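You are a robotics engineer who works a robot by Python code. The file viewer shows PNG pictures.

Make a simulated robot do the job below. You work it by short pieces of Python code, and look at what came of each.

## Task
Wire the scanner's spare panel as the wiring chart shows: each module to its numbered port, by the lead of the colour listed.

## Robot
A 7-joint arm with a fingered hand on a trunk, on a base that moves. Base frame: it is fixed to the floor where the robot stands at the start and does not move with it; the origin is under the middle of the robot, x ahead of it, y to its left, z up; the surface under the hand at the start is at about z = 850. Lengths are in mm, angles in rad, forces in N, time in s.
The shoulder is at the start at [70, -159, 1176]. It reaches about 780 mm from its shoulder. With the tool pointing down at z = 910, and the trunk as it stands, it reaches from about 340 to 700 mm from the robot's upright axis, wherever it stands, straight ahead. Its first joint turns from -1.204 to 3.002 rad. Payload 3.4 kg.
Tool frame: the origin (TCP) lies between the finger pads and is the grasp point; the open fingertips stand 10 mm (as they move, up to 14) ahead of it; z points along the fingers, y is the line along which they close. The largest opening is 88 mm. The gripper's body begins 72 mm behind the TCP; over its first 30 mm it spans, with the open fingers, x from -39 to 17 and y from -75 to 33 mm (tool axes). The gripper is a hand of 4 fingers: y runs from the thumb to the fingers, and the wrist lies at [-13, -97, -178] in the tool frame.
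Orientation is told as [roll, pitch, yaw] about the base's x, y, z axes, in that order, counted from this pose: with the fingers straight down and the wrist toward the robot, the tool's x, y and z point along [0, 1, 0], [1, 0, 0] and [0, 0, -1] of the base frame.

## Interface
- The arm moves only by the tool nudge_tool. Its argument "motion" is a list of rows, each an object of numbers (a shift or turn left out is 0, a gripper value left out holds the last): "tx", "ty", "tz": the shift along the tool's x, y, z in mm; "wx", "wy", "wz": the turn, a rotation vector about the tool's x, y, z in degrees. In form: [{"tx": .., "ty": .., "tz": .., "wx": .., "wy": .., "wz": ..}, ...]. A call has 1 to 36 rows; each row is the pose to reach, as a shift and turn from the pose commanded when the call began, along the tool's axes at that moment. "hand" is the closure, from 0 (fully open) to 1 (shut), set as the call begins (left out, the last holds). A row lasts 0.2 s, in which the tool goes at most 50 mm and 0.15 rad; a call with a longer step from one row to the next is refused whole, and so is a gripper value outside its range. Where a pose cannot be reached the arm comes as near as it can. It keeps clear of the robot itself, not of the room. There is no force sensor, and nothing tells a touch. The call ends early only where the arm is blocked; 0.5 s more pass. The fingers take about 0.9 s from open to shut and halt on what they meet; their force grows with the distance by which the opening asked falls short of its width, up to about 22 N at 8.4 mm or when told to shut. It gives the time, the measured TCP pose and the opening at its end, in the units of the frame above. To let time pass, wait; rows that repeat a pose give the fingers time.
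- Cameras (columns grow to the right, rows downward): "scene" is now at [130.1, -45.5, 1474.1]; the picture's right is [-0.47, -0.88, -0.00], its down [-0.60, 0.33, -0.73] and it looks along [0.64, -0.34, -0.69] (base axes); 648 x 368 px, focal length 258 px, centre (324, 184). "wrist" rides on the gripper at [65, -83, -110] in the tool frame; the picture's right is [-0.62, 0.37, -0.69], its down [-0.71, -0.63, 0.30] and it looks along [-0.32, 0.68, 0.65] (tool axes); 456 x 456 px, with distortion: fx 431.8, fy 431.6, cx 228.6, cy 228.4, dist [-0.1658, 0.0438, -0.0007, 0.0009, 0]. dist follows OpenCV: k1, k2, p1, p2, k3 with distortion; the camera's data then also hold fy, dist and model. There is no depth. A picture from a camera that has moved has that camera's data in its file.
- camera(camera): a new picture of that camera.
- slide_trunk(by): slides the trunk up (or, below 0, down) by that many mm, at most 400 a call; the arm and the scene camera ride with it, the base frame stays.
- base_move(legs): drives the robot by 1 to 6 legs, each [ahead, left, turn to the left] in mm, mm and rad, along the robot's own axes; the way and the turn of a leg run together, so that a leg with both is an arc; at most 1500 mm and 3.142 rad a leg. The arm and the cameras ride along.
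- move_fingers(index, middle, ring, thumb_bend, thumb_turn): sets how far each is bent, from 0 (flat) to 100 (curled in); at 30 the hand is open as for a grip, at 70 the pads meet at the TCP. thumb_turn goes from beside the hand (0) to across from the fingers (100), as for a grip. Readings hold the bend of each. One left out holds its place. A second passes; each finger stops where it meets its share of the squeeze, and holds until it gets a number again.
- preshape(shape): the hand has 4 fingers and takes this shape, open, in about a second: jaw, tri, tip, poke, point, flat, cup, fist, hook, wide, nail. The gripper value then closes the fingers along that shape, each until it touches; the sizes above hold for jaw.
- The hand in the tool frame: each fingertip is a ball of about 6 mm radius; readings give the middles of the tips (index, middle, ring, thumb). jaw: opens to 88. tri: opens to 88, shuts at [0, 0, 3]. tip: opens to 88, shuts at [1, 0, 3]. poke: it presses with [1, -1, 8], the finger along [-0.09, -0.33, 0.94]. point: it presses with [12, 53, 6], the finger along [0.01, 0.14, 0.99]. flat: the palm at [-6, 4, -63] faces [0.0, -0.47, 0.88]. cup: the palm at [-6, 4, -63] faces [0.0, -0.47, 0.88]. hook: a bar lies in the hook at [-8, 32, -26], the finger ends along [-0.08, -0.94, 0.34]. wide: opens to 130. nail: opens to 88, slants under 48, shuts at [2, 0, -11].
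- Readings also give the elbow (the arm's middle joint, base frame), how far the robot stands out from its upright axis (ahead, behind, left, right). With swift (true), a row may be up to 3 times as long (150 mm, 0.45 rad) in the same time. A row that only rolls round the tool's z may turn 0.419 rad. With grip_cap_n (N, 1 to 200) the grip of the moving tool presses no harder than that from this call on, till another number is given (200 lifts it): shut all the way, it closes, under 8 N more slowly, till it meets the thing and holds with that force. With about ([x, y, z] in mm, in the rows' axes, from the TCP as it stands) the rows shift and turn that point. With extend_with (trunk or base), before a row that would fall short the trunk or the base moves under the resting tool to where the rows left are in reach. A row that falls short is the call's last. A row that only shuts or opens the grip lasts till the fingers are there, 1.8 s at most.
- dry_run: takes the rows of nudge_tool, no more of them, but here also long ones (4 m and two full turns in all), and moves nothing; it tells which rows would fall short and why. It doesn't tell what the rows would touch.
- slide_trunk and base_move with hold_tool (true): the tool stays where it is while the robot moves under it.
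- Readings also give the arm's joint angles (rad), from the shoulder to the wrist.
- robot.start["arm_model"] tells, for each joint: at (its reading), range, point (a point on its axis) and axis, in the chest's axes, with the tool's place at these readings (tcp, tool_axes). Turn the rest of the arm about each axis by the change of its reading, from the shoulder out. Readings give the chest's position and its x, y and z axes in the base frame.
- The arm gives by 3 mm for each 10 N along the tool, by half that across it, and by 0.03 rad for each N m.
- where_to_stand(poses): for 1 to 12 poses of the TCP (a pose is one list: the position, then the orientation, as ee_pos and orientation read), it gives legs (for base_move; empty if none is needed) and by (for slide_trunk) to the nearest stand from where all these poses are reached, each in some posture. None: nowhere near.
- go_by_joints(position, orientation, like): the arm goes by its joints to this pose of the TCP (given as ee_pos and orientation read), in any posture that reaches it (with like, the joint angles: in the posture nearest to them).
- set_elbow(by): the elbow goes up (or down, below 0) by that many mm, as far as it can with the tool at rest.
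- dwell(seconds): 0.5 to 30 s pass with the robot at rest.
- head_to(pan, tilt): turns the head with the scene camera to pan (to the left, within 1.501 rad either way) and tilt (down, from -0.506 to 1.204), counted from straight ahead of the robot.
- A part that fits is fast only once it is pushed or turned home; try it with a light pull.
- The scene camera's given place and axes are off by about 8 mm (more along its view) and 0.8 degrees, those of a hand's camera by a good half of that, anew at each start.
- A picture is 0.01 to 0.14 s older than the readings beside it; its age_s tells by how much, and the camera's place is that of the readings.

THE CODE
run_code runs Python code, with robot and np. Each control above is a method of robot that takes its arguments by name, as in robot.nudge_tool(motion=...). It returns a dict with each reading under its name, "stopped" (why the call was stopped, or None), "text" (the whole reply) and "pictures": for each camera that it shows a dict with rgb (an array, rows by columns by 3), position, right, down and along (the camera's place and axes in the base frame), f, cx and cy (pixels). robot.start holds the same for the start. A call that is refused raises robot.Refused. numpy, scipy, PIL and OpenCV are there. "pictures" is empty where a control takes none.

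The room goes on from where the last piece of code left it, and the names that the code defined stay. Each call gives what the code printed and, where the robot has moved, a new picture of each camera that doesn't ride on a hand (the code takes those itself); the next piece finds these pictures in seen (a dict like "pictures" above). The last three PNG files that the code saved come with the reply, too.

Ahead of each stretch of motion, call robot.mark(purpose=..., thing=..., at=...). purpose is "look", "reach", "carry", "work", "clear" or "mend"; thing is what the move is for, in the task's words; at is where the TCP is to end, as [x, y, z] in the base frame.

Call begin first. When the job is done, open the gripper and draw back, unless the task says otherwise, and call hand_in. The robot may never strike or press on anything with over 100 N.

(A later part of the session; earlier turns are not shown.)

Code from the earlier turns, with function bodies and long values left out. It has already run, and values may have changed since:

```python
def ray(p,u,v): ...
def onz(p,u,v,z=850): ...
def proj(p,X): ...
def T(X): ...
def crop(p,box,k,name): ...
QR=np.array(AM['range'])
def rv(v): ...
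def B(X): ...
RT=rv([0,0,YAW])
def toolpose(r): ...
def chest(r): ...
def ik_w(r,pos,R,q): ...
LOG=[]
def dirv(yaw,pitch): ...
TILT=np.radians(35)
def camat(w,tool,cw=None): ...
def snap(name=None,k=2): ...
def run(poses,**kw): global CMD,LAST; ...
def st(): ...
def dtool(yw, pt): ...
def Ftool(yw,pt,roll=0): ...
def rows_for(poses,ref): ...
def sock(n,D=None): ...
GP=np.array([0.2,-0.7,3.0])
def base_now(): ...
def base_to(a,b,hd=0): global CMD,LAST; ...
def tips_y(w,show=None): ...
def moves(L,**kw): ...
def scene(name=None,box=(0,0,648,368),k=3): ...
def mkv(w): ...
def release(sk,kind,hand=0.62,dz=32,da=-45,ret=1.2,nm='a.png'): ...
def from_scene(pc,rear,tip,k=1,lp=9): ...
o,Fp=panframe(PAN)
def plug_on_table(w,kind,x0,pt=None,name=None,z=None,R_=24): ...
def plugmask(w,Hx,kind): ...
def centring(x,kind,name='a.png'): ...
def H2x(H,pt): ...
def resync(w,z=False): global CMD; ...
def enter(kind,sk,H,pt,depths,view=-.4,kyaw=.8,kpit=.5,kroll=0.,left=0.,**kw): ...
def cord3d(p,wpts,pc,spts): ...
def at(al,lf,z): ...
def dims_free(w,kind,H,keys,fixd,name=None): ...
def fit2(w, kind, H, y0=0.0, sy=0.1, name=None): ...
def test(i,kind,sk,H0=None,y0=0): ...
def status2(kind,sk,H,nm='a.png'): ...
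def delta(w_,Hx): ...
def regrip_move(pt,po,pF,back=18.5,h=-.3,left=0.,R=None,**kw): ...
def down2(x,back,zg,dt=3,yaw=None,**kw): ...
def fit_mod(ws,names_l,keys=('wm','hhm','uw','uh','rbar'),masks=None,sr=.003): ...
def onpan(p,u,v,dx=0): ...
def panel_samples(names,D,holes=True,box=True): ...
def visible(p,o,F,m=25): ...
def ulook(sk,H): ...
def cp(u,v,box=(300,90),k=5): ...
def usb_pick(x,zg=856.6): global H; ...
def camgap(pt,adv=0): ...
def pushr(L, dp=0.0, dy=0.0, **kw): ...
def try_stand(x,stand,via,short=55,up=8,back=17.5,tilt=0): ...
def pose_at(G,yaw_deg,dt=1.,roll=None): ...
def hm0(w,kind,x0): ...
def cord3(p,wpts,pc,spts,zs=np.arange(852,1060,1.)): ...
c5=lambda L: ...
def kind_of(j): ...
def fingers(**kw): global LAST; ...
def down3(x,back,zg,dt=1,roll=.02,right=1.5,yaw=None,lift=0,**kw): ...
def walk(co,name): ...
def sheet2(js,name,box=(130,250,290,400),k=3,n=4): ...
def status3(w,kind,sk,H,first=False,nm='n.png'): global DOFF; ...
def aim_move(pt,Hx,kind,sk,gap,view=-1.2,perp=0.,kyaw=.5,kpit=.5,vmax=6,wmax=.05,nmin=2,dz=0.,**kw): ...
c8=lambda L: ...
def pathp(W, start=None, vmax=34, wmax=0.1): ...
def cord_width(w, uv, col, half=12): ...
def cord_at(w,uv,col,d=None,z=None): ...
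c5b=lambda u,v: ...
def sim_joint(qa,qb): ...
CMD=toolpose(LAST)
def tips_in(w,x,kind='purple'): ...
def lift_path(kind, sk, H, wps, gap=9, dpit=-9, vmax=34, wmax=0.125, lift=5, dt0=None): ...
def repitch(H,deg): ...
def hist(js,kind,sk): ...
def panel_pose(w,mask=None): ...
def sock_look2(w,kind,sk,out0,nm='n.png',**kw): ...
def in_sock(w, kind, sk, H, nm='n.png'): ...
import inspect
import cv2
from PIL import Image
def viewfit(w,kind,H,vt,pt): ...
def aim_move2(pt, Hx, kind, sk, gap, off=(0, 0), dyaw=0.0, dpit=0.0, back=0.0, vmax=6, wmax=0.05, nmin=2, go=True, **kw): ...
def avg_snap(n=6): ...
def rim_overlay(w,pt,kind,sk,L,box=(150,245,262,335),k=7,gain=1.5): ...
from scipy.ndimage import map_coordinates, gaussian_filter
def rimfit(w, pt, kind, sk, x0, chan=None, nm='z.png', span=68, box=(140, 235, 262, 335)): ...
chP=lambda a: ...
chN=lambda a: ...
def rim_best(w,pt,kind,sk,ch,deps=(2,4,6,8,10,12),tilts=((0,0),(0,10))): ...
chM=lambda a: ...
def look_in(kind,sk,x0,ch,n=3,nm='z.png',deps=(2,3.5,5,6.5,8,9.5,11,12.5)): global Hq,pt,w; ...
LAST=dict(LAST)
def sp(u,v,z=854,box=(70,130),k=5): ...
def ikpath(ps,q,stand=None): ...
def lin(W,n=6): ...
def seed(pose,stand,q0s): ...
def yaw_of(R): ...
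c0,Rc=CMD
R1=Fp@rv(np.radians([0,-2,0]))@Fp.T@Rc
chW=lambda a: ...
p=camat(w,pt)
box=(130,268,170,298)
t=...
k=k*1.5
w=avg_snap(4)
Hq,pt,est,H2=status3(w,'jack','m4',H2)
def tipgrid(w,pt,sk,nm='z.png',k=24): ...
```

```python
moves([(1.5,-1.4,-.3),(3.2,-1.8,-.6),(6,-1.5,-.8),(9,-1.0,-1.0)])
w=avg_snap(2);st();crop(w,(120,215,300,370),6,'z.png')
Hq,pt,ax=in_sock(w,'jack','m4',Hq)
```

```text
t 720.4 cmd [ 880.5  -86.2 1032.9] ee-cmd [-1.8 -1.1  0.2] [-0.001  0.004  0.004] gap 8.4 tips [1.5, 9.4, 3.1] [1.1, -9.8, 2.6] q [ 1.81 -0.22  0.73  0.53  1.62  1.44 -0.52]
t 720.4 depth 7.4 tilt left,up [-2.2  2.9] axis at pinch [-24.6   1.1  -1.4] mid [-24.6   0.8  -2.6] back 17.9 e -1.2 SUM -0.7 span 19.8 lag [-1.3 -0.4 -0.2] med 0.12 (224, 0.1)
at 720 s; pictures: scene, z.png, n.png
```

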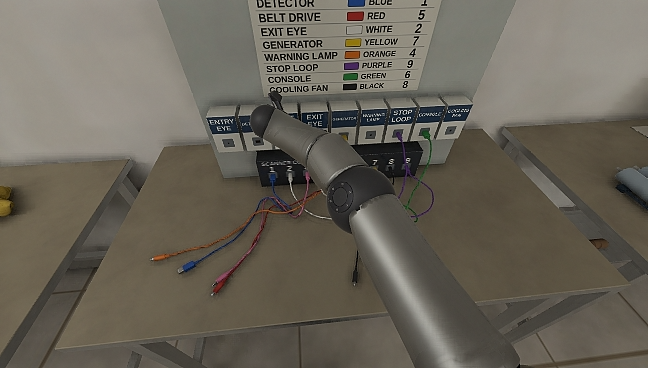

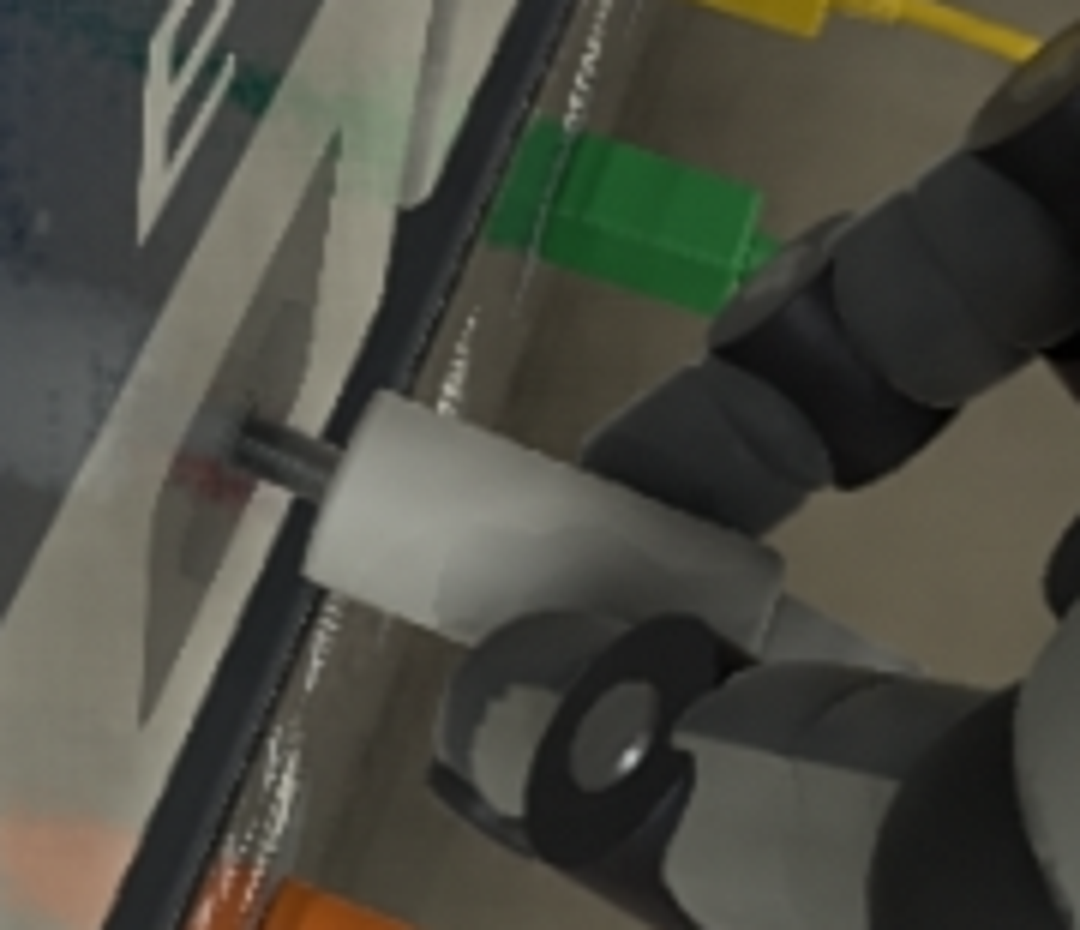

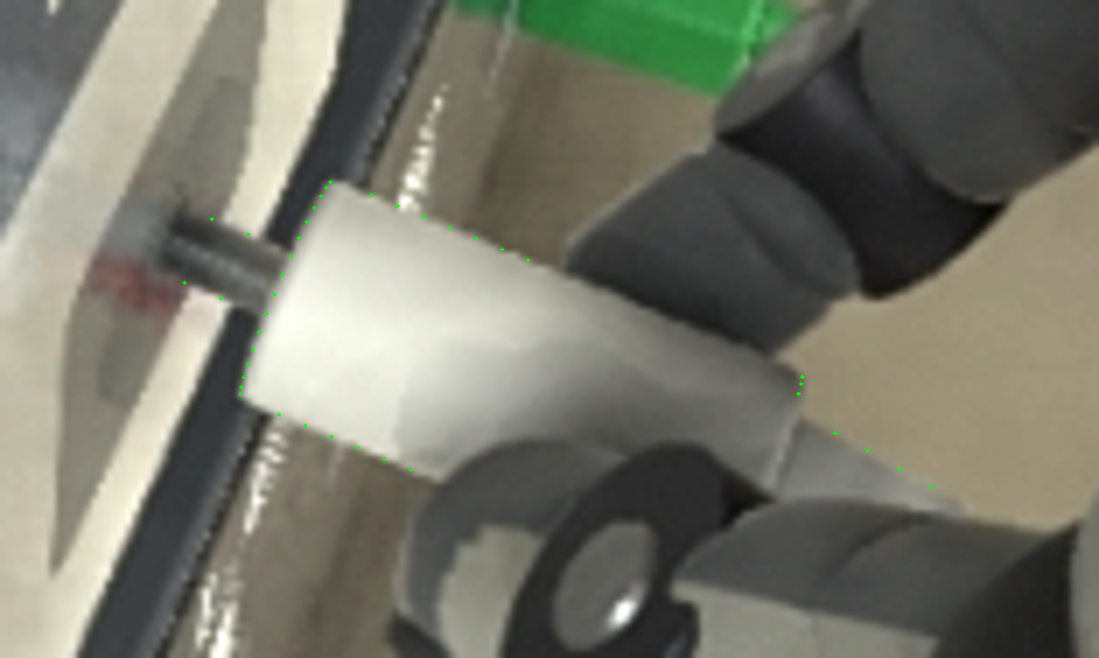

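```python
def look_home(kind,sk):
    global w,pt
    w=snap();st();pt=panel_pose(w,plugmask(w,Hq,kind));a,b=tips_y(w)
    print('lag',(Fp.T@(pt[0]-CMD[0])).round(1),'span %.1f'%(a[1]-b[1]),'mid',(Fp.T@(pt[0]+pt[1]@(a+b)/2-o)-sock(sk)).round(1))
    crop(w,(120,215,300,370),6,'z.png')
moves([(3.2,-.3,.3),(6.5,.1,.2),(9.8,.5,0),(13,.9,-.2)])
look_home('jack','m4')
```

```text
STOPPED None t: 721.8
ee_pos: [779.9, -425.2, 1034.4]
orientation: [0.64, 0.03, -2.095]
finger_gap: 9.2
shape: tip
bend: [65.0, 100.0, 100.0, 67.0, 100.0]
fingertips: [[0.2, 11.2, 3.3], [-7.2, -1.7, -48.9], [-20.9, -4.5, -55.3], [-0.7, -8.5, 1.0]]
joint angles: [1.693, -0.328, 0.644, 0.22, 1.689, 1.447, -0.679]
elbow: [432.1, -287.4, 1167.0]
out of reach, approached as far as the arm can: row 4 (row 4: the arm is stretched; short by 6.0 mm and 0.0 rad)
joints allow a turn about the tool's z of: [0.0, 0.0]
trunk travel left (down, up): [-782.0, 58.0]
robot x, y, heading: [151.1, -108.9, -0.402]
stands out: [714.0, 250.0, 265.0, 257.0]
chest position: [149.0, -110.1, 1158.2]
chest axes: [[0.9208, -0.39, 0.0016], [0.39, 0.9208, 0.0003], [-0.0016, 0.0003, 1.0]]
head pan, tilt: [-0.101, 0.799]
t 721.8 cmd [ 893.5  -85.3 1032.7] ee-cmd [-9.5 -1.7  1.7] [-0.004  0.002 -0.004] gap 9.2 tips [0.2, 11.2, 3.3] [-0.7, -8.5, 1.0] q [ 1.69 -0.33  0.64  0.22  1.69  1.45 -0.68]
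lag [-6.8 -1.1 -0.7] span 20.9 mid [-18.2   0.1  -3.4]
at 722 s; pictures: scene, z.png
```

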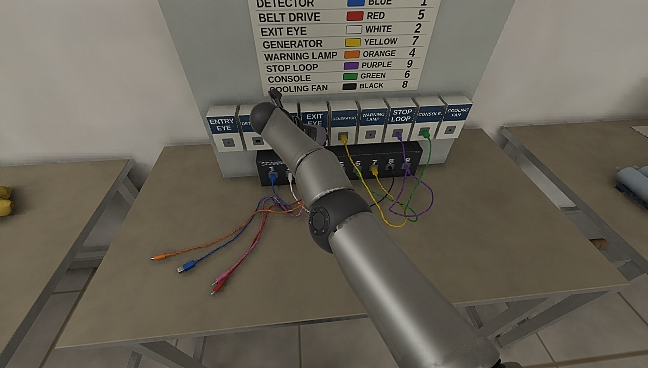

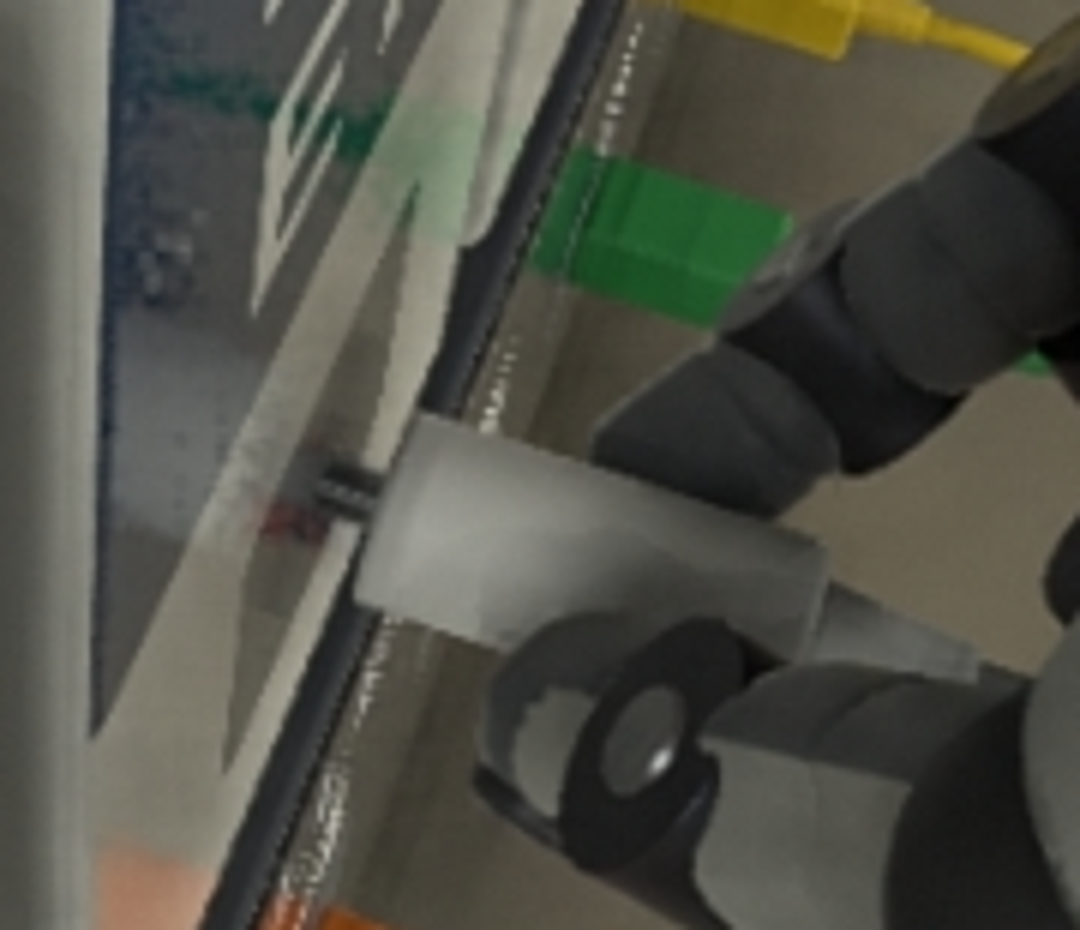

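```python
for tx in (0,2,4):print(tx,robot.dry_run(motion=[{'tx':tx*.8,'tz':tx*.6}])['text'][:200])
c0,Rc=CMD
for dy in (5,8):
    ps=[(c0+Fp@np.array([v,0,0]),Fp@rv(np.radians([0,0,dy*u]))@Fp.T@Rc) for v,u in ((0,.5),(0,1),(4,1),(9,1))]
    print(dy,robot.dry_run(motion=rows_for(ps,CMD))['text'][:200])
w=avg_snap(3);Hs=Hq.copy();Hs[:3]-=Ftool(*Hq[3:])[:,0]*2.5;Hq,pt,ax=in_sock(w,'jack','m4',Hs)
```

```text
0 every row is in reach
fingertips at the last pose, as now bent (base frame): [[779.0, -437.0, 1030.0], [753.0, -409.0, 1068.0], [741.0, -400.0, 1065.0], [787.0, -420.0, 1032.0]]
2 every row is in reach
fingertips at the last pose, as now bent (base frame): [[781.0, -438.0, 1030.0], [755.0, -410.0, 1068.0], [743.0, -401.0, 1065.0], [788.0, -421.0, 1032.0]]
4 would fall short: row 1 (row 1: the arm is stretched; short by 4.0 mm and 0.0 rad; no clear posture reaches the last pose from here; it does with the base 100.0 mm ahead and 0.0 to the left; it does w
5 every row is in reach
fingertips at the last pose, as now bent (base frame): [[788.0, -441.0, 1030.0], [760.0, -415.0, 1068.0], [747.0, -407.0, 1065.0], [794.0, -423.0, 1032.0]]
8 every row is in reach
fingertips at the last pose, as now bent (base frame): [[789.0, -441.0, 1030.0], [759.0, -417.0, 1068.0], [746.0, -409.0, 1065.0], [794.0, -423.0, 1032.0]]
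t 721.8 depth 12.6 tilt left,up [1.5 7.9] axis at pinch [-18.2   0.6  -3.3] mid [-18.1   0.3  -3.7] back 16.8 e -0.4 SUM -0.0 span 20.9 lag [-6.7 -0.9 -1. ] med 0.22 (181, 0.36)
at 722 s; pictures: scene, n.png
```

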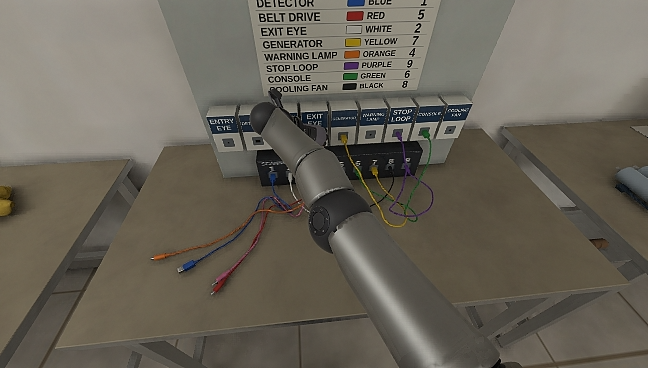

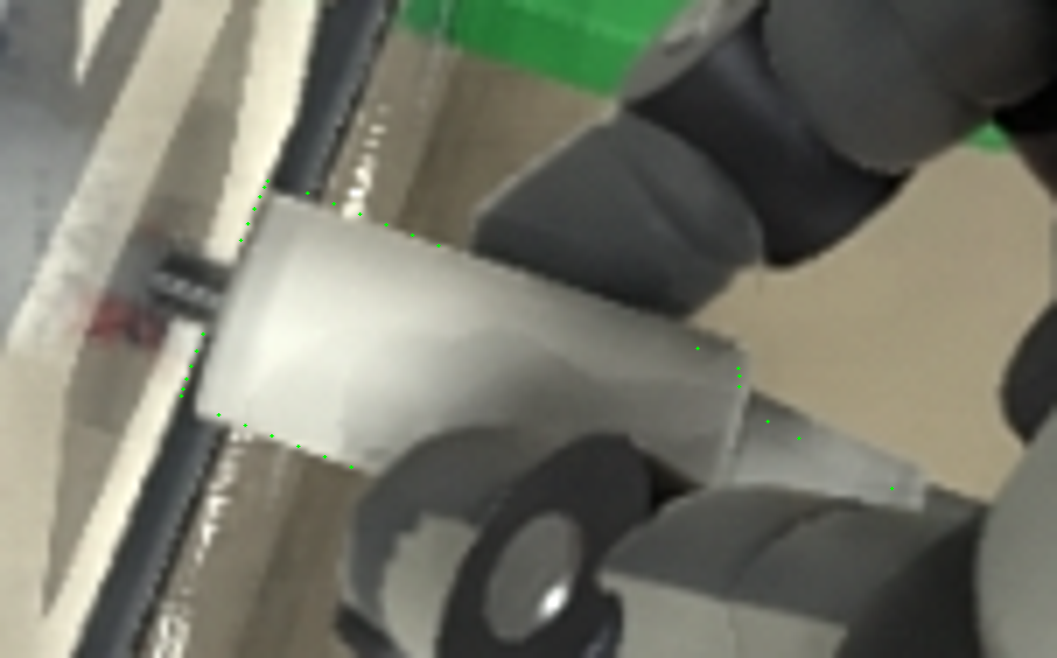

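```python
import re,ast
def cmd_offset():
    # where the robot's commanded pose stands, against my own record (from dry runs of small shifts)
    ft=np.array(LAST['fingertips']);E=[]
    for j in range(6):
        d=np.array([-.37*j-1,.23*j,-.41*j-1]);t=robot.dry_run(motion=[dict(tx=d[0],ty=d[1],tz=d[2])])['text']
        P=np.array(ast.literal_eval(re.search(r'base frame\): (\[\[.*?\]\])',t).group(1)));E.append((P-(CMD[0]+(ft+d)@CMD[1].T)).mean(0))
    return np.mean(E,0)
e_=cmd_offset();print(T(e_).round(2))
```

```text
[-6.21 -2.36  0.27]
at 722 s; pictures: scene
```

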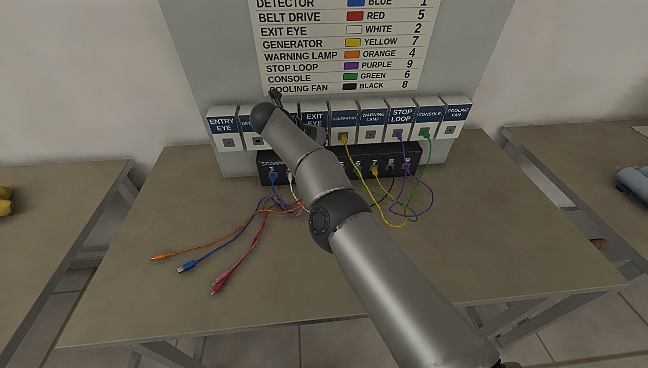

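```python
CMD=(CMD[0]+B(np.array([-5.7,-2.3,0])),CMD[1]);c0,Rc=CMD
ps=[(c0+Fp@np.array(v),Fp@rv(np.radians([0,0,7*u]))@Fp.T@Rc) for v,u in (((.8,.1,0),.55),((3,.5,0),1),((6,1.1,-.2),1),((9,1.7,-.4),1))]
run(ps);look_home('jack','m4')
```

```text
t 723.3 cmd [ 896.8  -85.9 1032.3] ee-cmd [-6.1 -1.1  1. ] [ 0.002  0.005 -0.004] gap 9.2 tips [0.4, 10.9, 2.5] [0.8, -9.0, 1.2] q [ 1.83 -0.21  0.67  0.54  1.67  1.32 -0.61]
lag [-5.2 -0.4  2.1] span 20.0 mid [-12.5   0.1  -1. ]
at 723 s; pictures: scene, z.png
```

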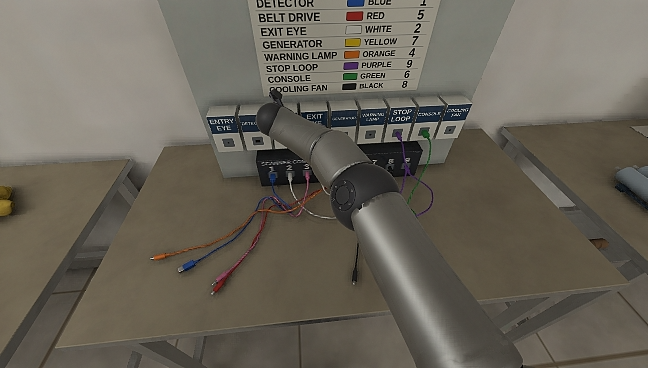

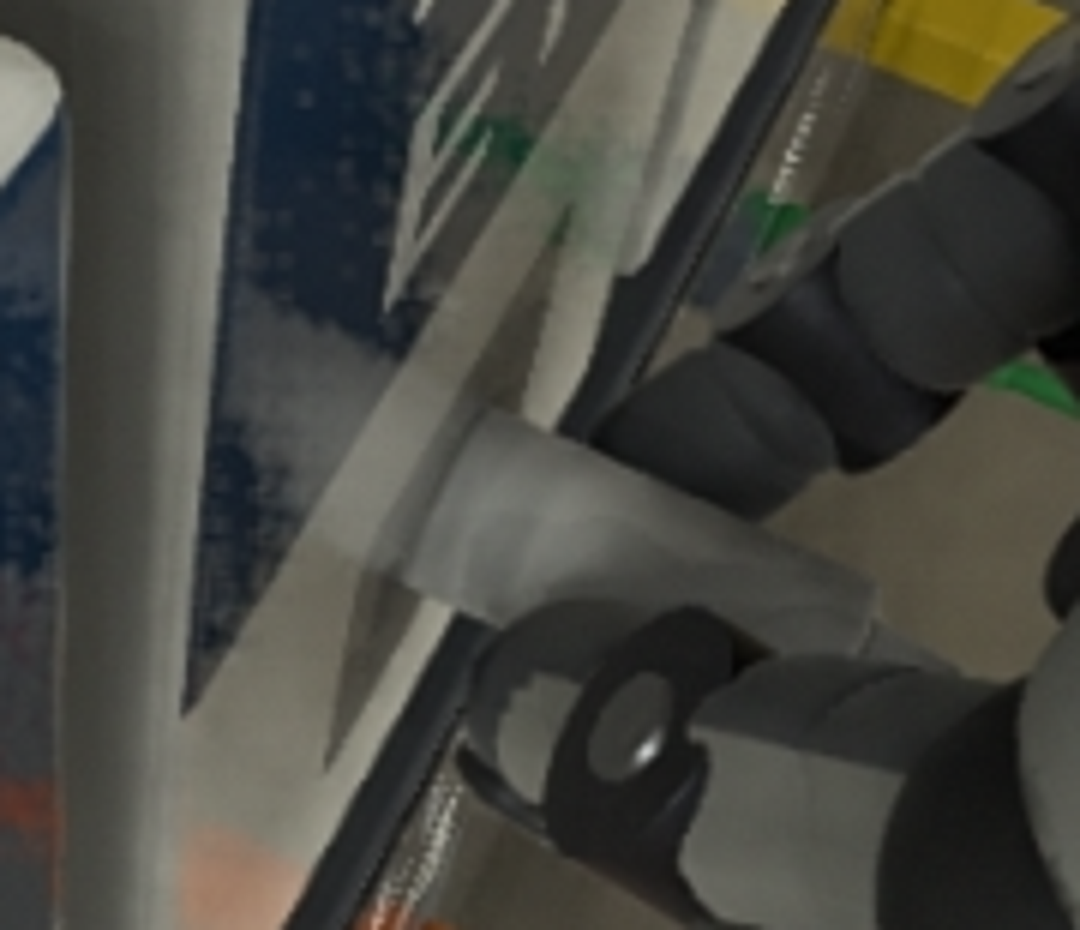

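```python
moves([(-3.3,-.5,0),(-6.6,-1,0),(-9.6,-1.5,0)]);look_home('jack','m4')
```

```text
t 724.4 cmd [ 887.2  -87.4 1032.3] ee-cmd [ 0.3 -0.1  0.3] [0.003 0.002 0.002] gap 8.4 tips [1.0, 9.5, 3.2] [1.5, -8.3, 2.1] q [ 1.89 -0.17  0.67  0.69  1.66  1.31 -0.54]
lag [1.3 0.2 0.6] span 19.3 mid [-14.8  -0.4  -2.5]
at 724 s; pictures: scene, z.png
```

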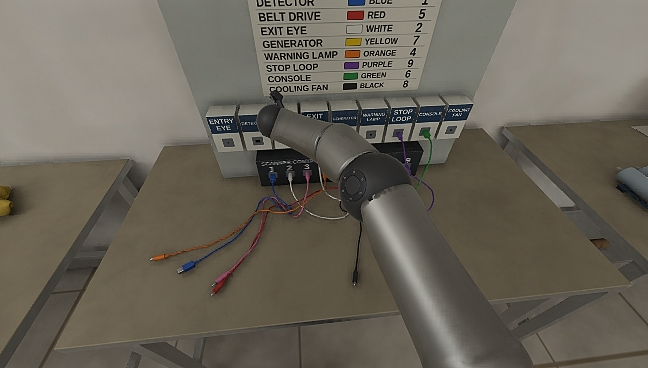

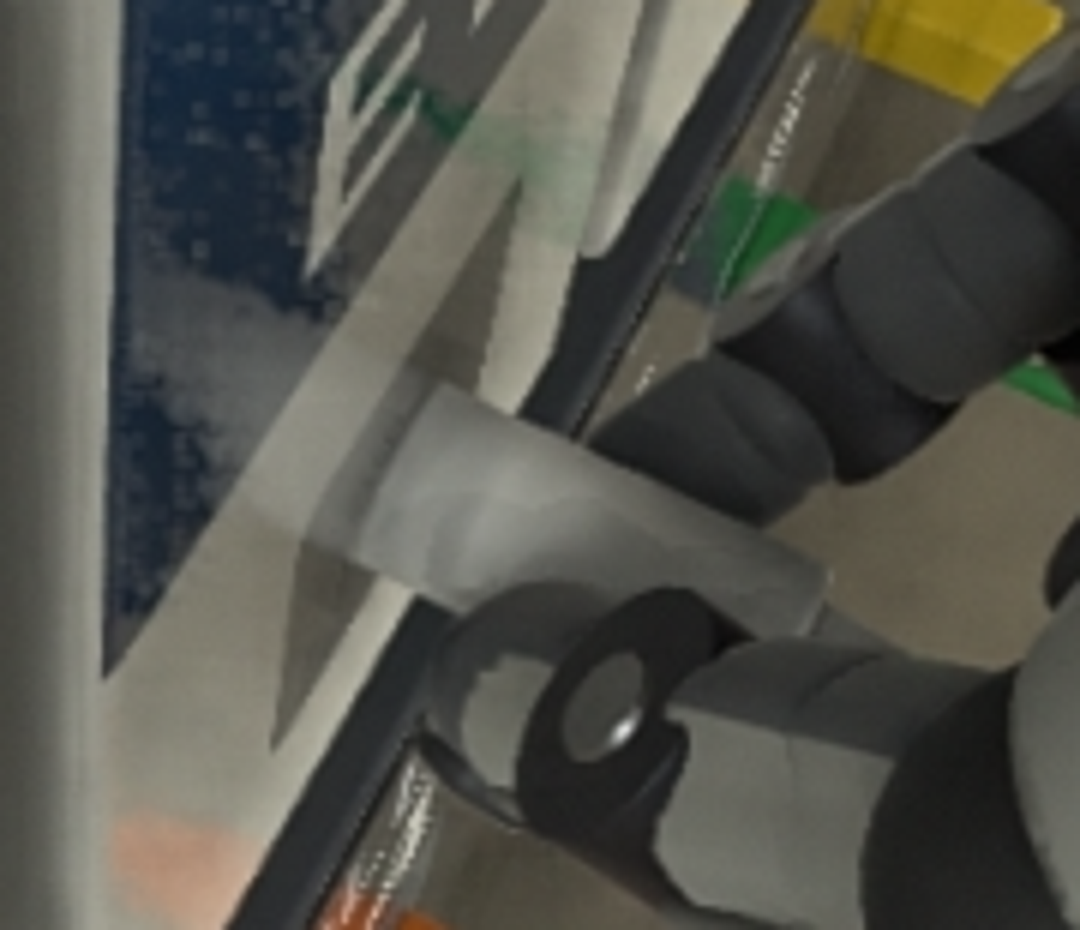

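```python
w,pt=release('m4','jack',hand=0.72,ret=0.5)
crop(w,(0,0,456,456),2,'w.png');pc=scene('s.png',(200,150,480,310),5)
```

```text
t 727.1 cmd [ 842.7  -87.4 1064.3] ee-cmd [-0.5 -1.  -0.4] [0.003 0.002 0.002] gap 23.3 tips [0.4, 18.5, 4.4] [-0.1, -19.2, 2.3] q [ 2.11 -0.05  0.73  1.09  1.64  1.36 -0.36]
panel m4 m9 tool corr [0.43 0.16 0.49] [ 0.    -0.002 -0.002] sd [0.1  0.1  0.23] n,med (298, 0.07)
socketed out 0.1 axis left,up [1.7 5.1] sd [0.6 1.1] off [ 0.05 -0.13] 64 0.25
at 727 s; pictures: scene, a.png, w.png, s.png
```

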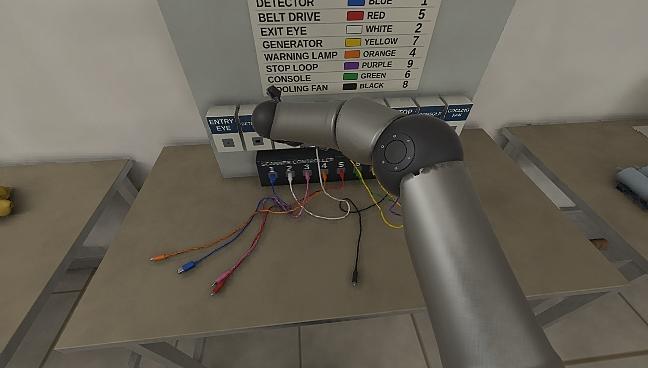

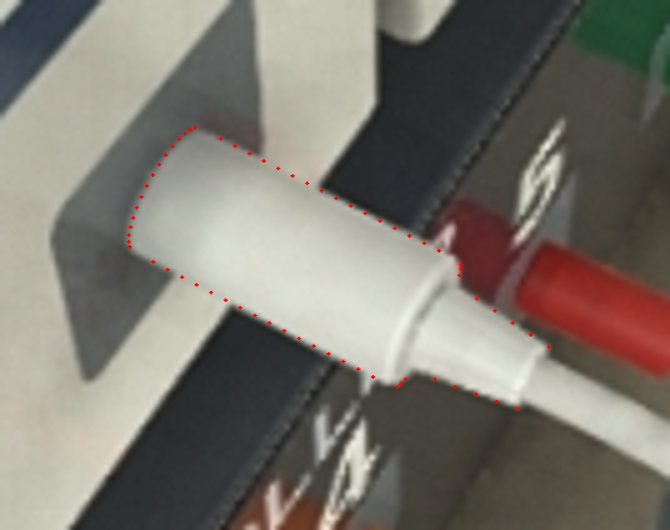

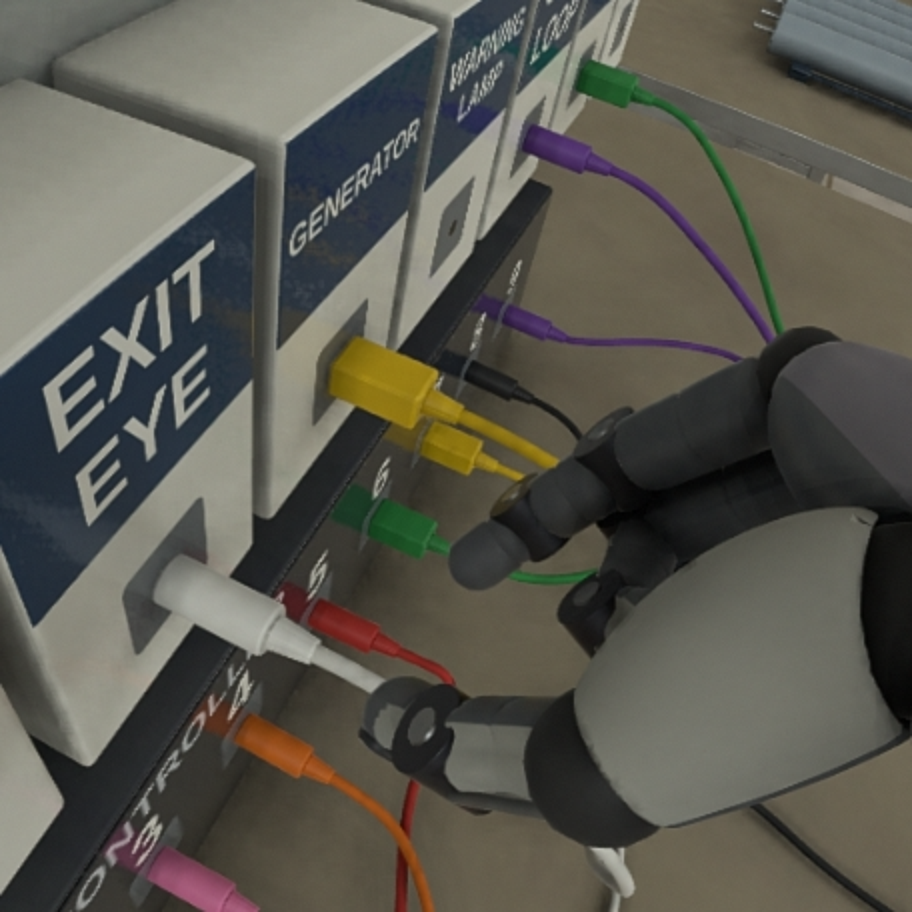

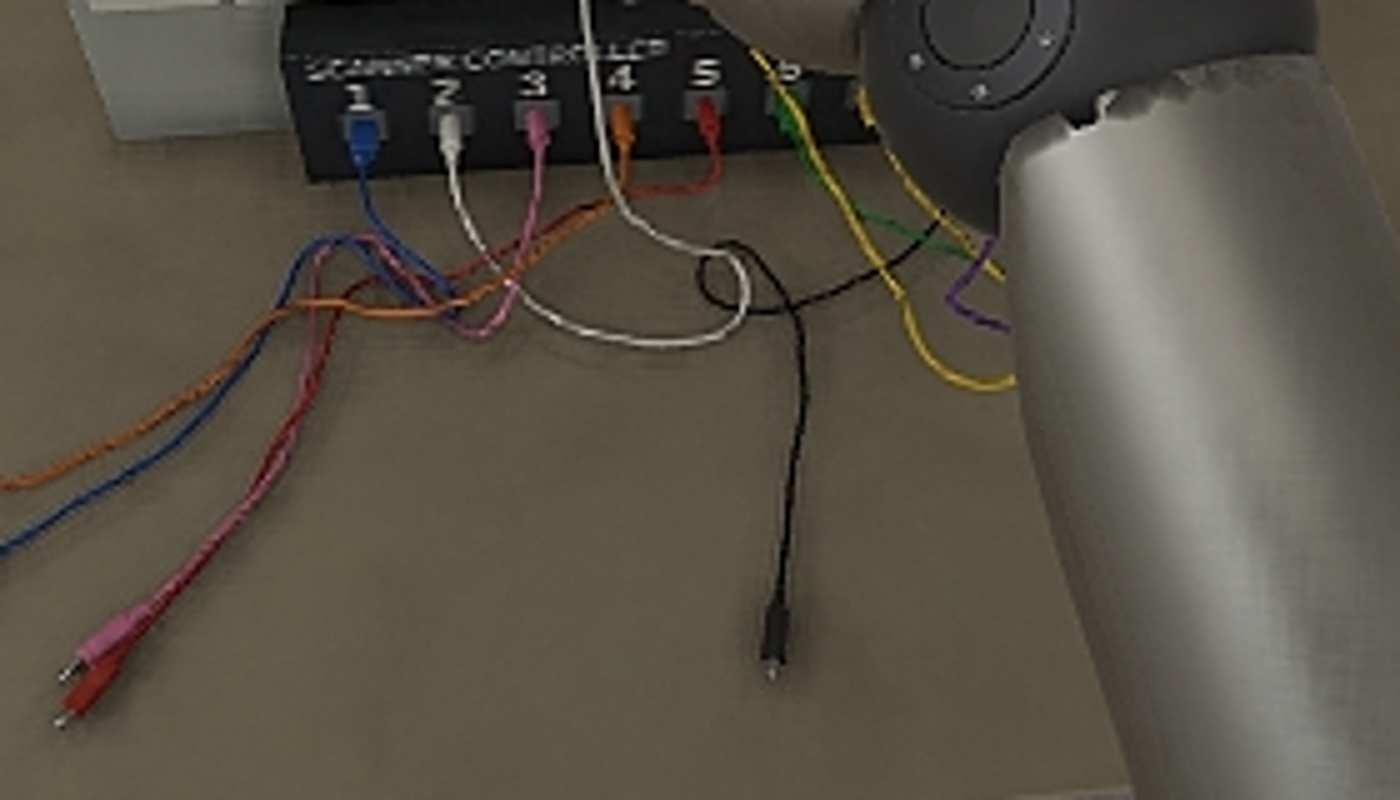

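```python
pa=dict(pc);pa['position']=pc['position']+B(np.array([176.5-181.6,-201.4+43.1,0]))
def tri2(u1,u2):
    o1,d1=ray(pa,70+(u1[0]+.5)/5-.5,130+(u1[1]+.5)/5-.5);o2,d2=ray(pc,250+(u2[0]+.5)/6-.5,150+(u2[1]+.5)/6-.5)
    s=np.linalg.lstsq(np.c_[d1,-d2],o2-o1,rcond=None)[0];A,B_=o1+d1*s[0],o2+d2*s[1];return T((A+B_)/2).round(0),round(np.linalg.norm(A-B_),1)
for n_,a_,b_ in [('black tip',(1092,800),(627,812)),('green bottom',(1430,472),(985,432)),('green right',(1447,450),(1003,405)),('purple corner',(1302,412),(838,358)),('purple bottom',(1410,448),(960,400)),('yellow bottom',(1320,500),(880,460)),('green bend',(1240,318),(725,250)),('yellow bend',(1387,430),(942,390)),('black near p8',(1358,295),(855,215)),('curl top',(1128,357),(580,295))]:print(n_,tri2(a_,b_))
print(T(pc['position']))
w_=LOG[-1]
rng=np.random.default_rng(0)
def postures(pose,stand,n=60,q6=+1):
    sh=B([*(np.array(stand)-base_now()),0]);out=[]
    for j in range(n):
        q0=np.array([rng.uniform(1,2.8),rng.uniform(-.3,1.6),rng.uniform(-.6,1.2),rng.uniform(.6,2),rng.uniform(1.5,2.8) if q6>0 else rng.uniform(-1,1),q6*rng.uniform(.6,1.8),q6*rng.uniform(0,2.5)])
        q,e=ik_w(LAST,pose[0]-sh,pose[1],q0)
        if e<1e-3 and q[5]*q6>0:out.append((np.minimum(q-QR[:,0],QR[:,1]-q).min(),q))
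    out.sort(key=lambda a:-a[0]);return out
for stand,G_,yw_ in [((182,-45),(480,-150,857),-180),((182,-45),(480,-300,857),-165),((182,-45),(480,-350,857),-165),((182,-45),(577,-157,857),-193),((120,-45),(480,-300,857),-165)]:
    for dt in (5,-15):
        s_=postures(pose_at(G_,yw_,dt),stand,25);print(stand,G_,yw_,dt,len(s_),(round(s_[0][0],2),s_[0][1].round(2)) if s_ else '')
```

```text
black tip (array([ 554., -149.,  848.]), np.float64(0.2))
green bottom (array([ 690., -334.,  895.]), np.float64(2.3))
green right (array([ 700., -345.,  900.]), np.float64(1.9))
purple corner (array([ 714., -267.,  925.]), np.float64(1.2))
purple bottom (array([ 702., -325.,  903.]), np.float64(0.7))
yellow bottom (array([ 659., -270.,  925.]), np.float64(0.6))
green bend (array([ 810., -243.,  896.]), np.float64(2.0))
yellow bend (array([ 698., -310.,  921.]), np.float64(5.9))
black near p8 (array([ 831., -317.,  889.]), np.float64(2.1))
curl top (array([ 821., -174.,  856.]), np.float64(1.1))
[ 301.046  -46.772 1461.815]
(182, -45) (480, -150, 857) -180 5 25 (np.float64(0.5), array([1.5 , 0.99, 1.12, 1.83, 2.36, 1.15, 2.27]))
(182, -45) (480, -150, 857) -180 -15 25 (np.float64(0.4), array([1.38, 1.19, 1.33, 2.11, 1.98, 0.99, 2.36]))
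(182, -45) (480, -300, 857) -165 5 25 (np.float64(0.5), array([1.69, 1.1 , 0.86, 1.62, 2.34, 1.51, 1.79]))
(182, -45) (480, -300, 857) -165 -15 25 (np.float64(0.64), array([1.68, 1.38, 1.02, 1.87, 2.13, 1.35, 1.73]))
(182, -45) (480, -350, 857) -165 5 25 (np.float64(0.46), array([1.83, 1.09, 0.64, 1.51, 2.4 , 1.55, 1.62]))
(182, -45) (480, -350, 857) -165 -15 25 (np.float64(0.63), array([2.12, 1.36, 0.5 , 1.76, 2.23, 1.37, 1.53]))
(182, -45) (577, -157, 857) -193 5 24 (np.float64(0.36), array([1.46, 0.87, 1.19, 1.46, 2.51, 1.2 , 2.24]))
(182, -45) (577, -157, 857) -193 -15 24 (np.float64(0.62), array([1.6 , 1.02, 1.11, 1.78, 2.24, 0.89, 2.3 ]))
(120, -45) (480, -300, 857) -165 5 24 (np.float64(0.4), array([1.63, 0.89, 0.88, 1.3 , 2.46, 1.6 , 1.69]))
(120, -45) (480, -300, 857) -165 -15 25 (np.float64(0.61), array([1.61, 1.18, 1.1 , 1.61, 2.23, 1.4 , 1.66]))
at 727 s; pictures: none, as the robot has not moved
```

```python
YCUT=np.radians(-215)
def yaw_of(R):
    d=RT.T@R@dtool(0,TILT);y=np.arctan2(d[1],d[0]);return (y-YCUT)%(2*np.pi)+YCUT
xb=from_scene(pc,(778+1000,603+750),(771+1000,679+750),k=5);xb[3]-=2*np.pi
stand=np.array([215.,-100]);sh=stand-base_now()
G=xb[:3]-dirv(xb[3],0)*17.5;p1,R1=pose_at(G,np.degrees(xb[3]),-7,.02);p1=p1-R1[:,2]*55+[0,0,8];G1=T(p1+R1@GP);print(G1,sh)
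ps=pathp([(760,-85,1078,-25,0),(660,-85,1040,-95,-4),(G1[0]-sh[0],G1[1]-sh[1],G1[2]+8,np.degrees(xb[3]),-7)],vmax=42,wmax=.14)
print(robot.dry_run(motion=rows_for(ps,CMD))['text'],len(ps));print([T(p_+R_@[-13,-97,-178]).round().tolist() for p_,R_ in ps[::3]]);print([T(p_+R_@[65,-83,-110]).round().tolist() for p_,R_ in ps[::3]])
```

```text
scene: front [ 558.9 -149.6  856.5] yaw 164 len 39
[ 600.869 -160.397  913.052] [ 31.836 -56.875]
would fall short: row 10, 11, 12, 13, 14, 15, 16, 17, 18, 19, 20, 21, 22, 23, 24, 25, 26, 27 (row 10: the arm would meet the robot's body; short by 3.0 mm and 0.035 rad; another posture of the arm reaches the last pose; with extend_with the robot looks for a place from which the rows are in reach)
fingertips at the last pose, as now bent (base frame): [[495.0, -302.0, 920.0], [503.0, -334.0, 956.0], [513.0, -347.0, 956.0], [472.0, -331.0, 923.0]] 27
[[717.0, 12.0, 1207.0], [696.0, 49.0, 1221.0], [714.0, 60.0, 1216.0], [742.0, 46.0, 1205.0], [762.0, 11.0, 1190.0], [765.0, -41.0, 1172.0], [748.0, -101.0, 1148.0], [710.0, -160.0, 1119.0], [656.0, -208.0, 1087.0]]
[[819.0, -7.0, 1198.0], [783.0, -8.0, 1209.0], [772.0, -26.0, 1202.0], [761.0, -55.0, 1188.0], [739.0, -90.0, 1172.0], [705.0, -124.0, 1152.0], [660.0, -153.0, 1126.0], [609.0, -173.0, 1097.0], [558.0, -180.0, 1064.0]]
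at 727 s; pictures: scene
```

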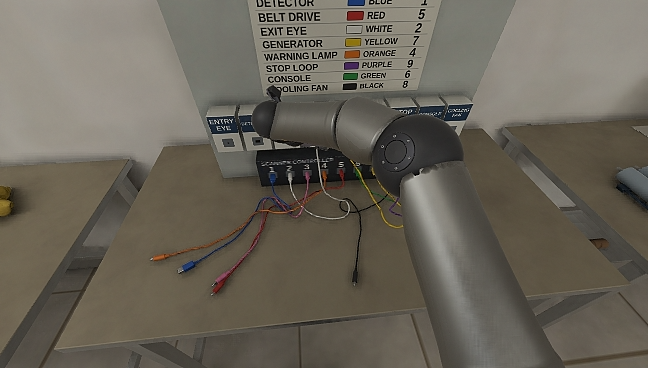

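```python
for W in ([(760,-130,1075,-25,0),(660,-180,1020,-95,-4)],[(750,-110,1070,-20,0),(640,-170,990,-80,-4)],[(750,-130,1070,-20,0),(620,-220,990,-90,-4)]):
    ps=pathp(W+[(G1[0]-sh[0],G1[1]-sh[1],G1[2]+8,np.degrees(xb[3]),-7)],vmax=42,wmax=.14)
    print(len(ps),robot.dry_run(motion=rows_for(ps,CMD))['text'].split('\n')[0][:230])
pe=(ps[-1][0],ps[-1][1]);s_=postures(pe,base_now(),40)
for m_,q_ in s_[:4]:print(round(m_,2),q_.round(2))
c_,C_=chest(LAST);sim_joint(np.array(LAST['joint angles']),s_[0][1])
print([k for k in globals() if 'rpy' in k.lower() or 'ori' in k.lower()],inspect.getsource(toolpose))
```

```text
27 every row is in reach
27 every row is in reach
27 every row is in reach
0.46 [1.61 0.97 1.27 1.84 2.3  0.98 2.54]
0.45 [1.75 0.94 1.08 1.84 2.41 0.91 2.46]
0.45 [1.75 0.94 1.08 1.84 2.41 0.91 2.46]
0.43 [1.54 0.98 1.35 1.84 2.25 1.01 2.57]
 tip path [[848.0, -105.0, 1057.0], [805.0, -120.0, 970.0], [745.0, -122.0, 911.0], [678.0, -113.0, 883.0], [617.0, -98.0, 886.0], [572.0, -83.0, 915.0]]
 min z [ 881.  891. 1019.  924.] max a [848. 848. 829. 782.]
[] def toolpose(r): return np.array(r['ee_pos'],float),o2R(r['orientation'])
at 727 s; pictures: scene
```

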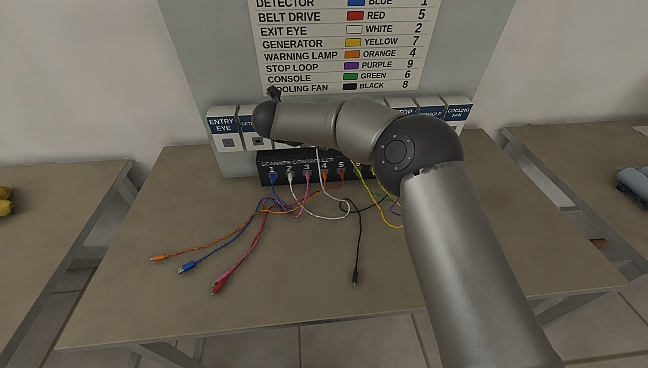

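```python
ps=pathp([(760,-125,1075,-25,0),(660,-165,1020,-95,-4),(G1[0]-sh[0],G1[1]-sh[1],G1[2]+8,np.degrees(xb[3]),-7)],vmax=42,wmax=.14)
assert 'every row' in robot.dry_run(motion=rows_for(ps,CMD))['text']
robot.mark(purpose='reach',thing='black lead, free plug',at=B(G).tolist())
run(ps,hand=0.74);st();base_to(*stand);st()
w=snap('w.png');xb,med=plug_on_table(w,'barrel',xb,name='a.png')
```

```text
t 732.9 cmd [ 570.8 -103.2  923.6] ee-cmd [-1.5  0.4 -0.1] [-0.005  0.004 -0.004] gap 25.8 tips [1.5, 16.8, 3.5] [-0.1, -19.2, 2.3] q [1.89 0.87 0.89 1.84 2.56 0.85 2.37]
base at [ 217.  -102.9] heading 0.0022
t 734.3 cmd [ 606.  -161.4  923.6] ee-cmd [-2.   1.6 -0.7] [-0.003  0.003 -0.003] gap 25.8 tips [1.5, 16.8, 3.5] [-0.1, -19.2, 2.3] q [1.89 0.87 0.89 1.84 2.56 0.85 2.37]
plug [ 559.1 -152.4  855.7] yaw,pitch [164.1  -0.1] n 69 med 0.14
at 734 s; pictures: scene, w.png, a.png
```

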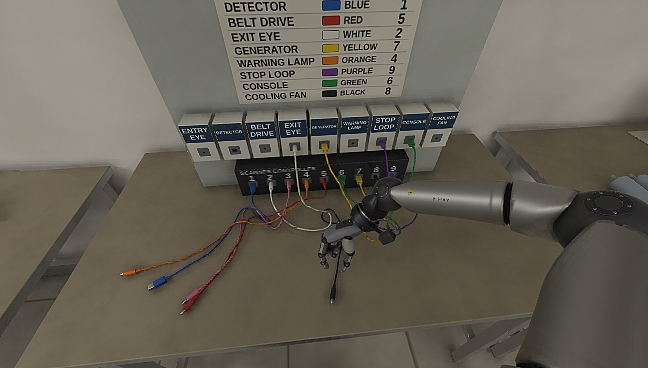

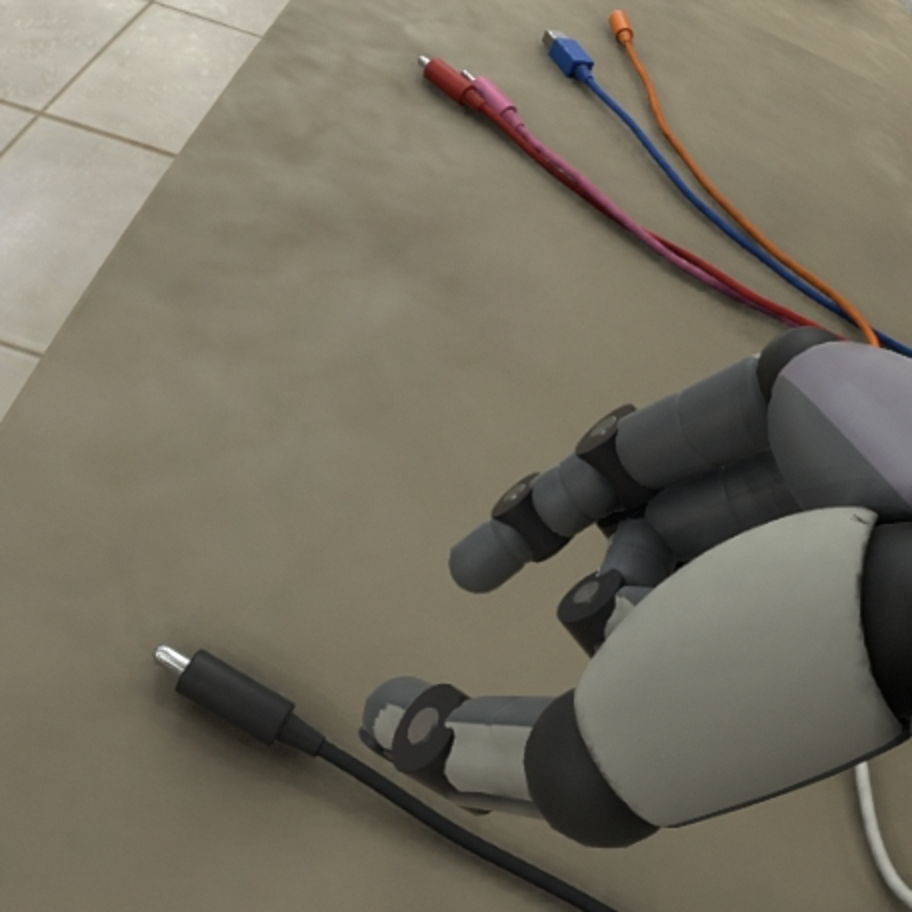

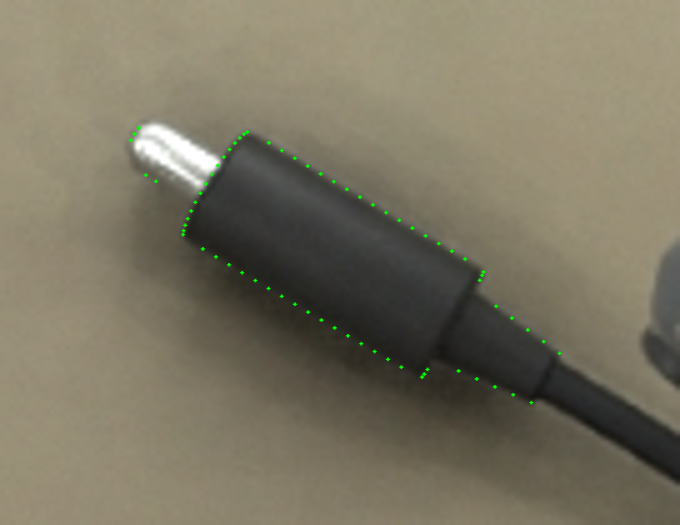

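```python
def edge_pts(q,pts,rad=6):
    p=camat(q,q['tool']);g=gaussian_filter(q['rgb'].astype(float).mean(2),.7);P=np.array(pts,float);t=P[-1]-P[0];t/=np.linalg.norm(t);n=np.array([-t[1],t[0]]);out=[]
    for c in P:
        s=np.arange(-rad,rad,.1);v=np.mean([map_coordinates(g,[(c[1]+n[1]*s+t[1]*j),(c[0]+n[0]*s+t[0]*j)],order=1) for j in(-2,0,2)],0);d=np.abs(v[10:]-v[:-10]);u=c+n*s[5:-5][d.argmax()]
        out.append(T(onz(p,*u,850.55))[:2])
    return np.array(out)
print(edge_pts(w,[(135,12),(100,59),(60,117),(20,178),(5,202)]).round(1))
q=[q for q in LOG if 'r' in q and q['r']['t']==696.6][0];print(edge_pts(q,[(10,230),(80,233),(170,237),(240,239)]).round(1))
xb[3]-=2*np.pi*(xb[3]>2);resync(w)
down3(xb,17.5,855.7,dt=-7,roll=.02,right=1.0)
x2=centring(xb,'barrel')
```

```text
[[486.7 174.7]
 [486.6  74.7]
 [486.7  -8.5]
 [486.7 -70.6]
 [484.1 -89.7]]
[[ 488.8 -420.8]
 [ 489.1 -384.4]
 [ 488.5 -332.3]
 [ 488.5 -285.6]]
t 736.1 cmd [ 578.  -156.   858.2] ee-cmd [-2.3  2.2  1. ] [-0.001  0.006 -0.002] gap 26.1 tips [1.5, 16.8, 3.5] [-0.1, -19.2, 2.3] q [1.76 0.86 0.84 1.88 2.51 0.68 2.31]
plug [ 559.4 -153.5  855. ] yaw,pitch [164.3   0.3] n 52 med 0.15
I [-15.3 -21.    0.4] T [-16.7  16.5   2.5] hand yaw -195.8
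at 736 s; pictures: scene, a.png
```

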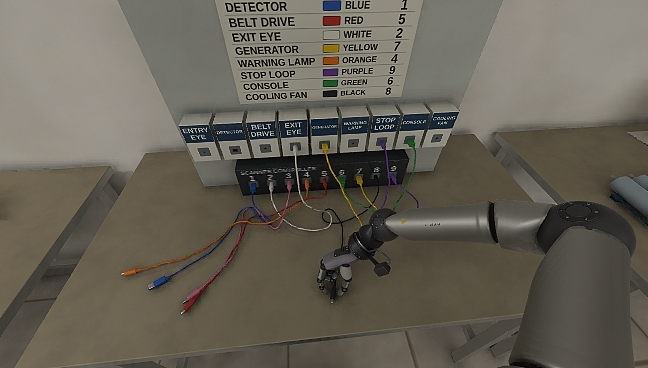

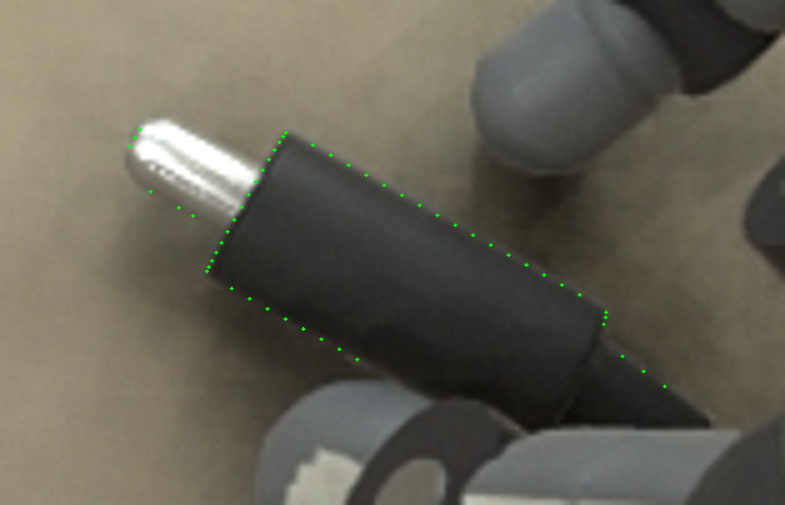

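```python
ps=pathp([(571,-157,862,-195,-7),(520,-205,865,-190,-7),(472,-272,865,-182,-7),(466,-290,864,-180,-7),(482,-291,859.5,-180,-7)],vmax=26,wmax=.12)
t_=robot.dry_run(motion=rows_for(ps,CMD))['text'];print(len(ps),t_[:150]);assert 'every row' in t_
run([CMD]*2,hand=0.945);w0=snap();st()
if LAST['finger_gap']>7:
    robot.mark(purpose='carry',thing='black plug to the table edge for a deeper grip',at=B(np.array([482.,-291,859])).tolist())
    run(ps);st()
w=snap('w.png');pc=scene('s.png',(250,150,480,368),4)
H0=hm0(w0,'barrel',np.r_[GP+Ftool(0,TILT-.12)@[16,0,-1],0,TILT-.12])
H=hm0(w,'barrel',H0)
```

```text
10 every row is in reach
fingertips at the last pose, as now bent (base frame): [[336.0, -437.0, 860.0], [353.0, -466.0, 894.0], [367.0, -475.0, 894.0], 
t 737.5 cmd [ 578.  -156.   858.2] ee-cmd [-1.1  0.9 -0.5] [-0.001  0.007 -0.005] gap 15.7 tips [4.3, 9.6, 2.1] [-0.2, -9.0, 0.3] q [1.76 0.86 0.84 1.88 2.51 0.68 2.31]
t 740.2 cmd [ 483.6 -290.2  862. ] ee-cmd [-1.3  1.5 -0.1] [0.001 0.002 0.001] gap 10.5 tips [0.9, 9.0, 2.9] [1.6, -9.2, 2.6] q [1.98 1.32 0.61 2.05 2.28 1.09 2.01]
t 737.5 SUM 2.82 diff 18.44 span 22.4 mid [-15.8  -0.3   2.1] ang [-7.9 -4.5] I [ 2.6 13.1  4.9] T [-0.7 -9.3  1.4]
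t 740.2 SUM 5.34 diff 15.57 span 19.2 mid [-15.5  -0.3   4.6] ang [ -4.1 -13.6] I [ 0.4 10.5  3.4] T [ 0.1 -8.7  2. ]
at 740 s; pictures: scene, w.png, s.png
```

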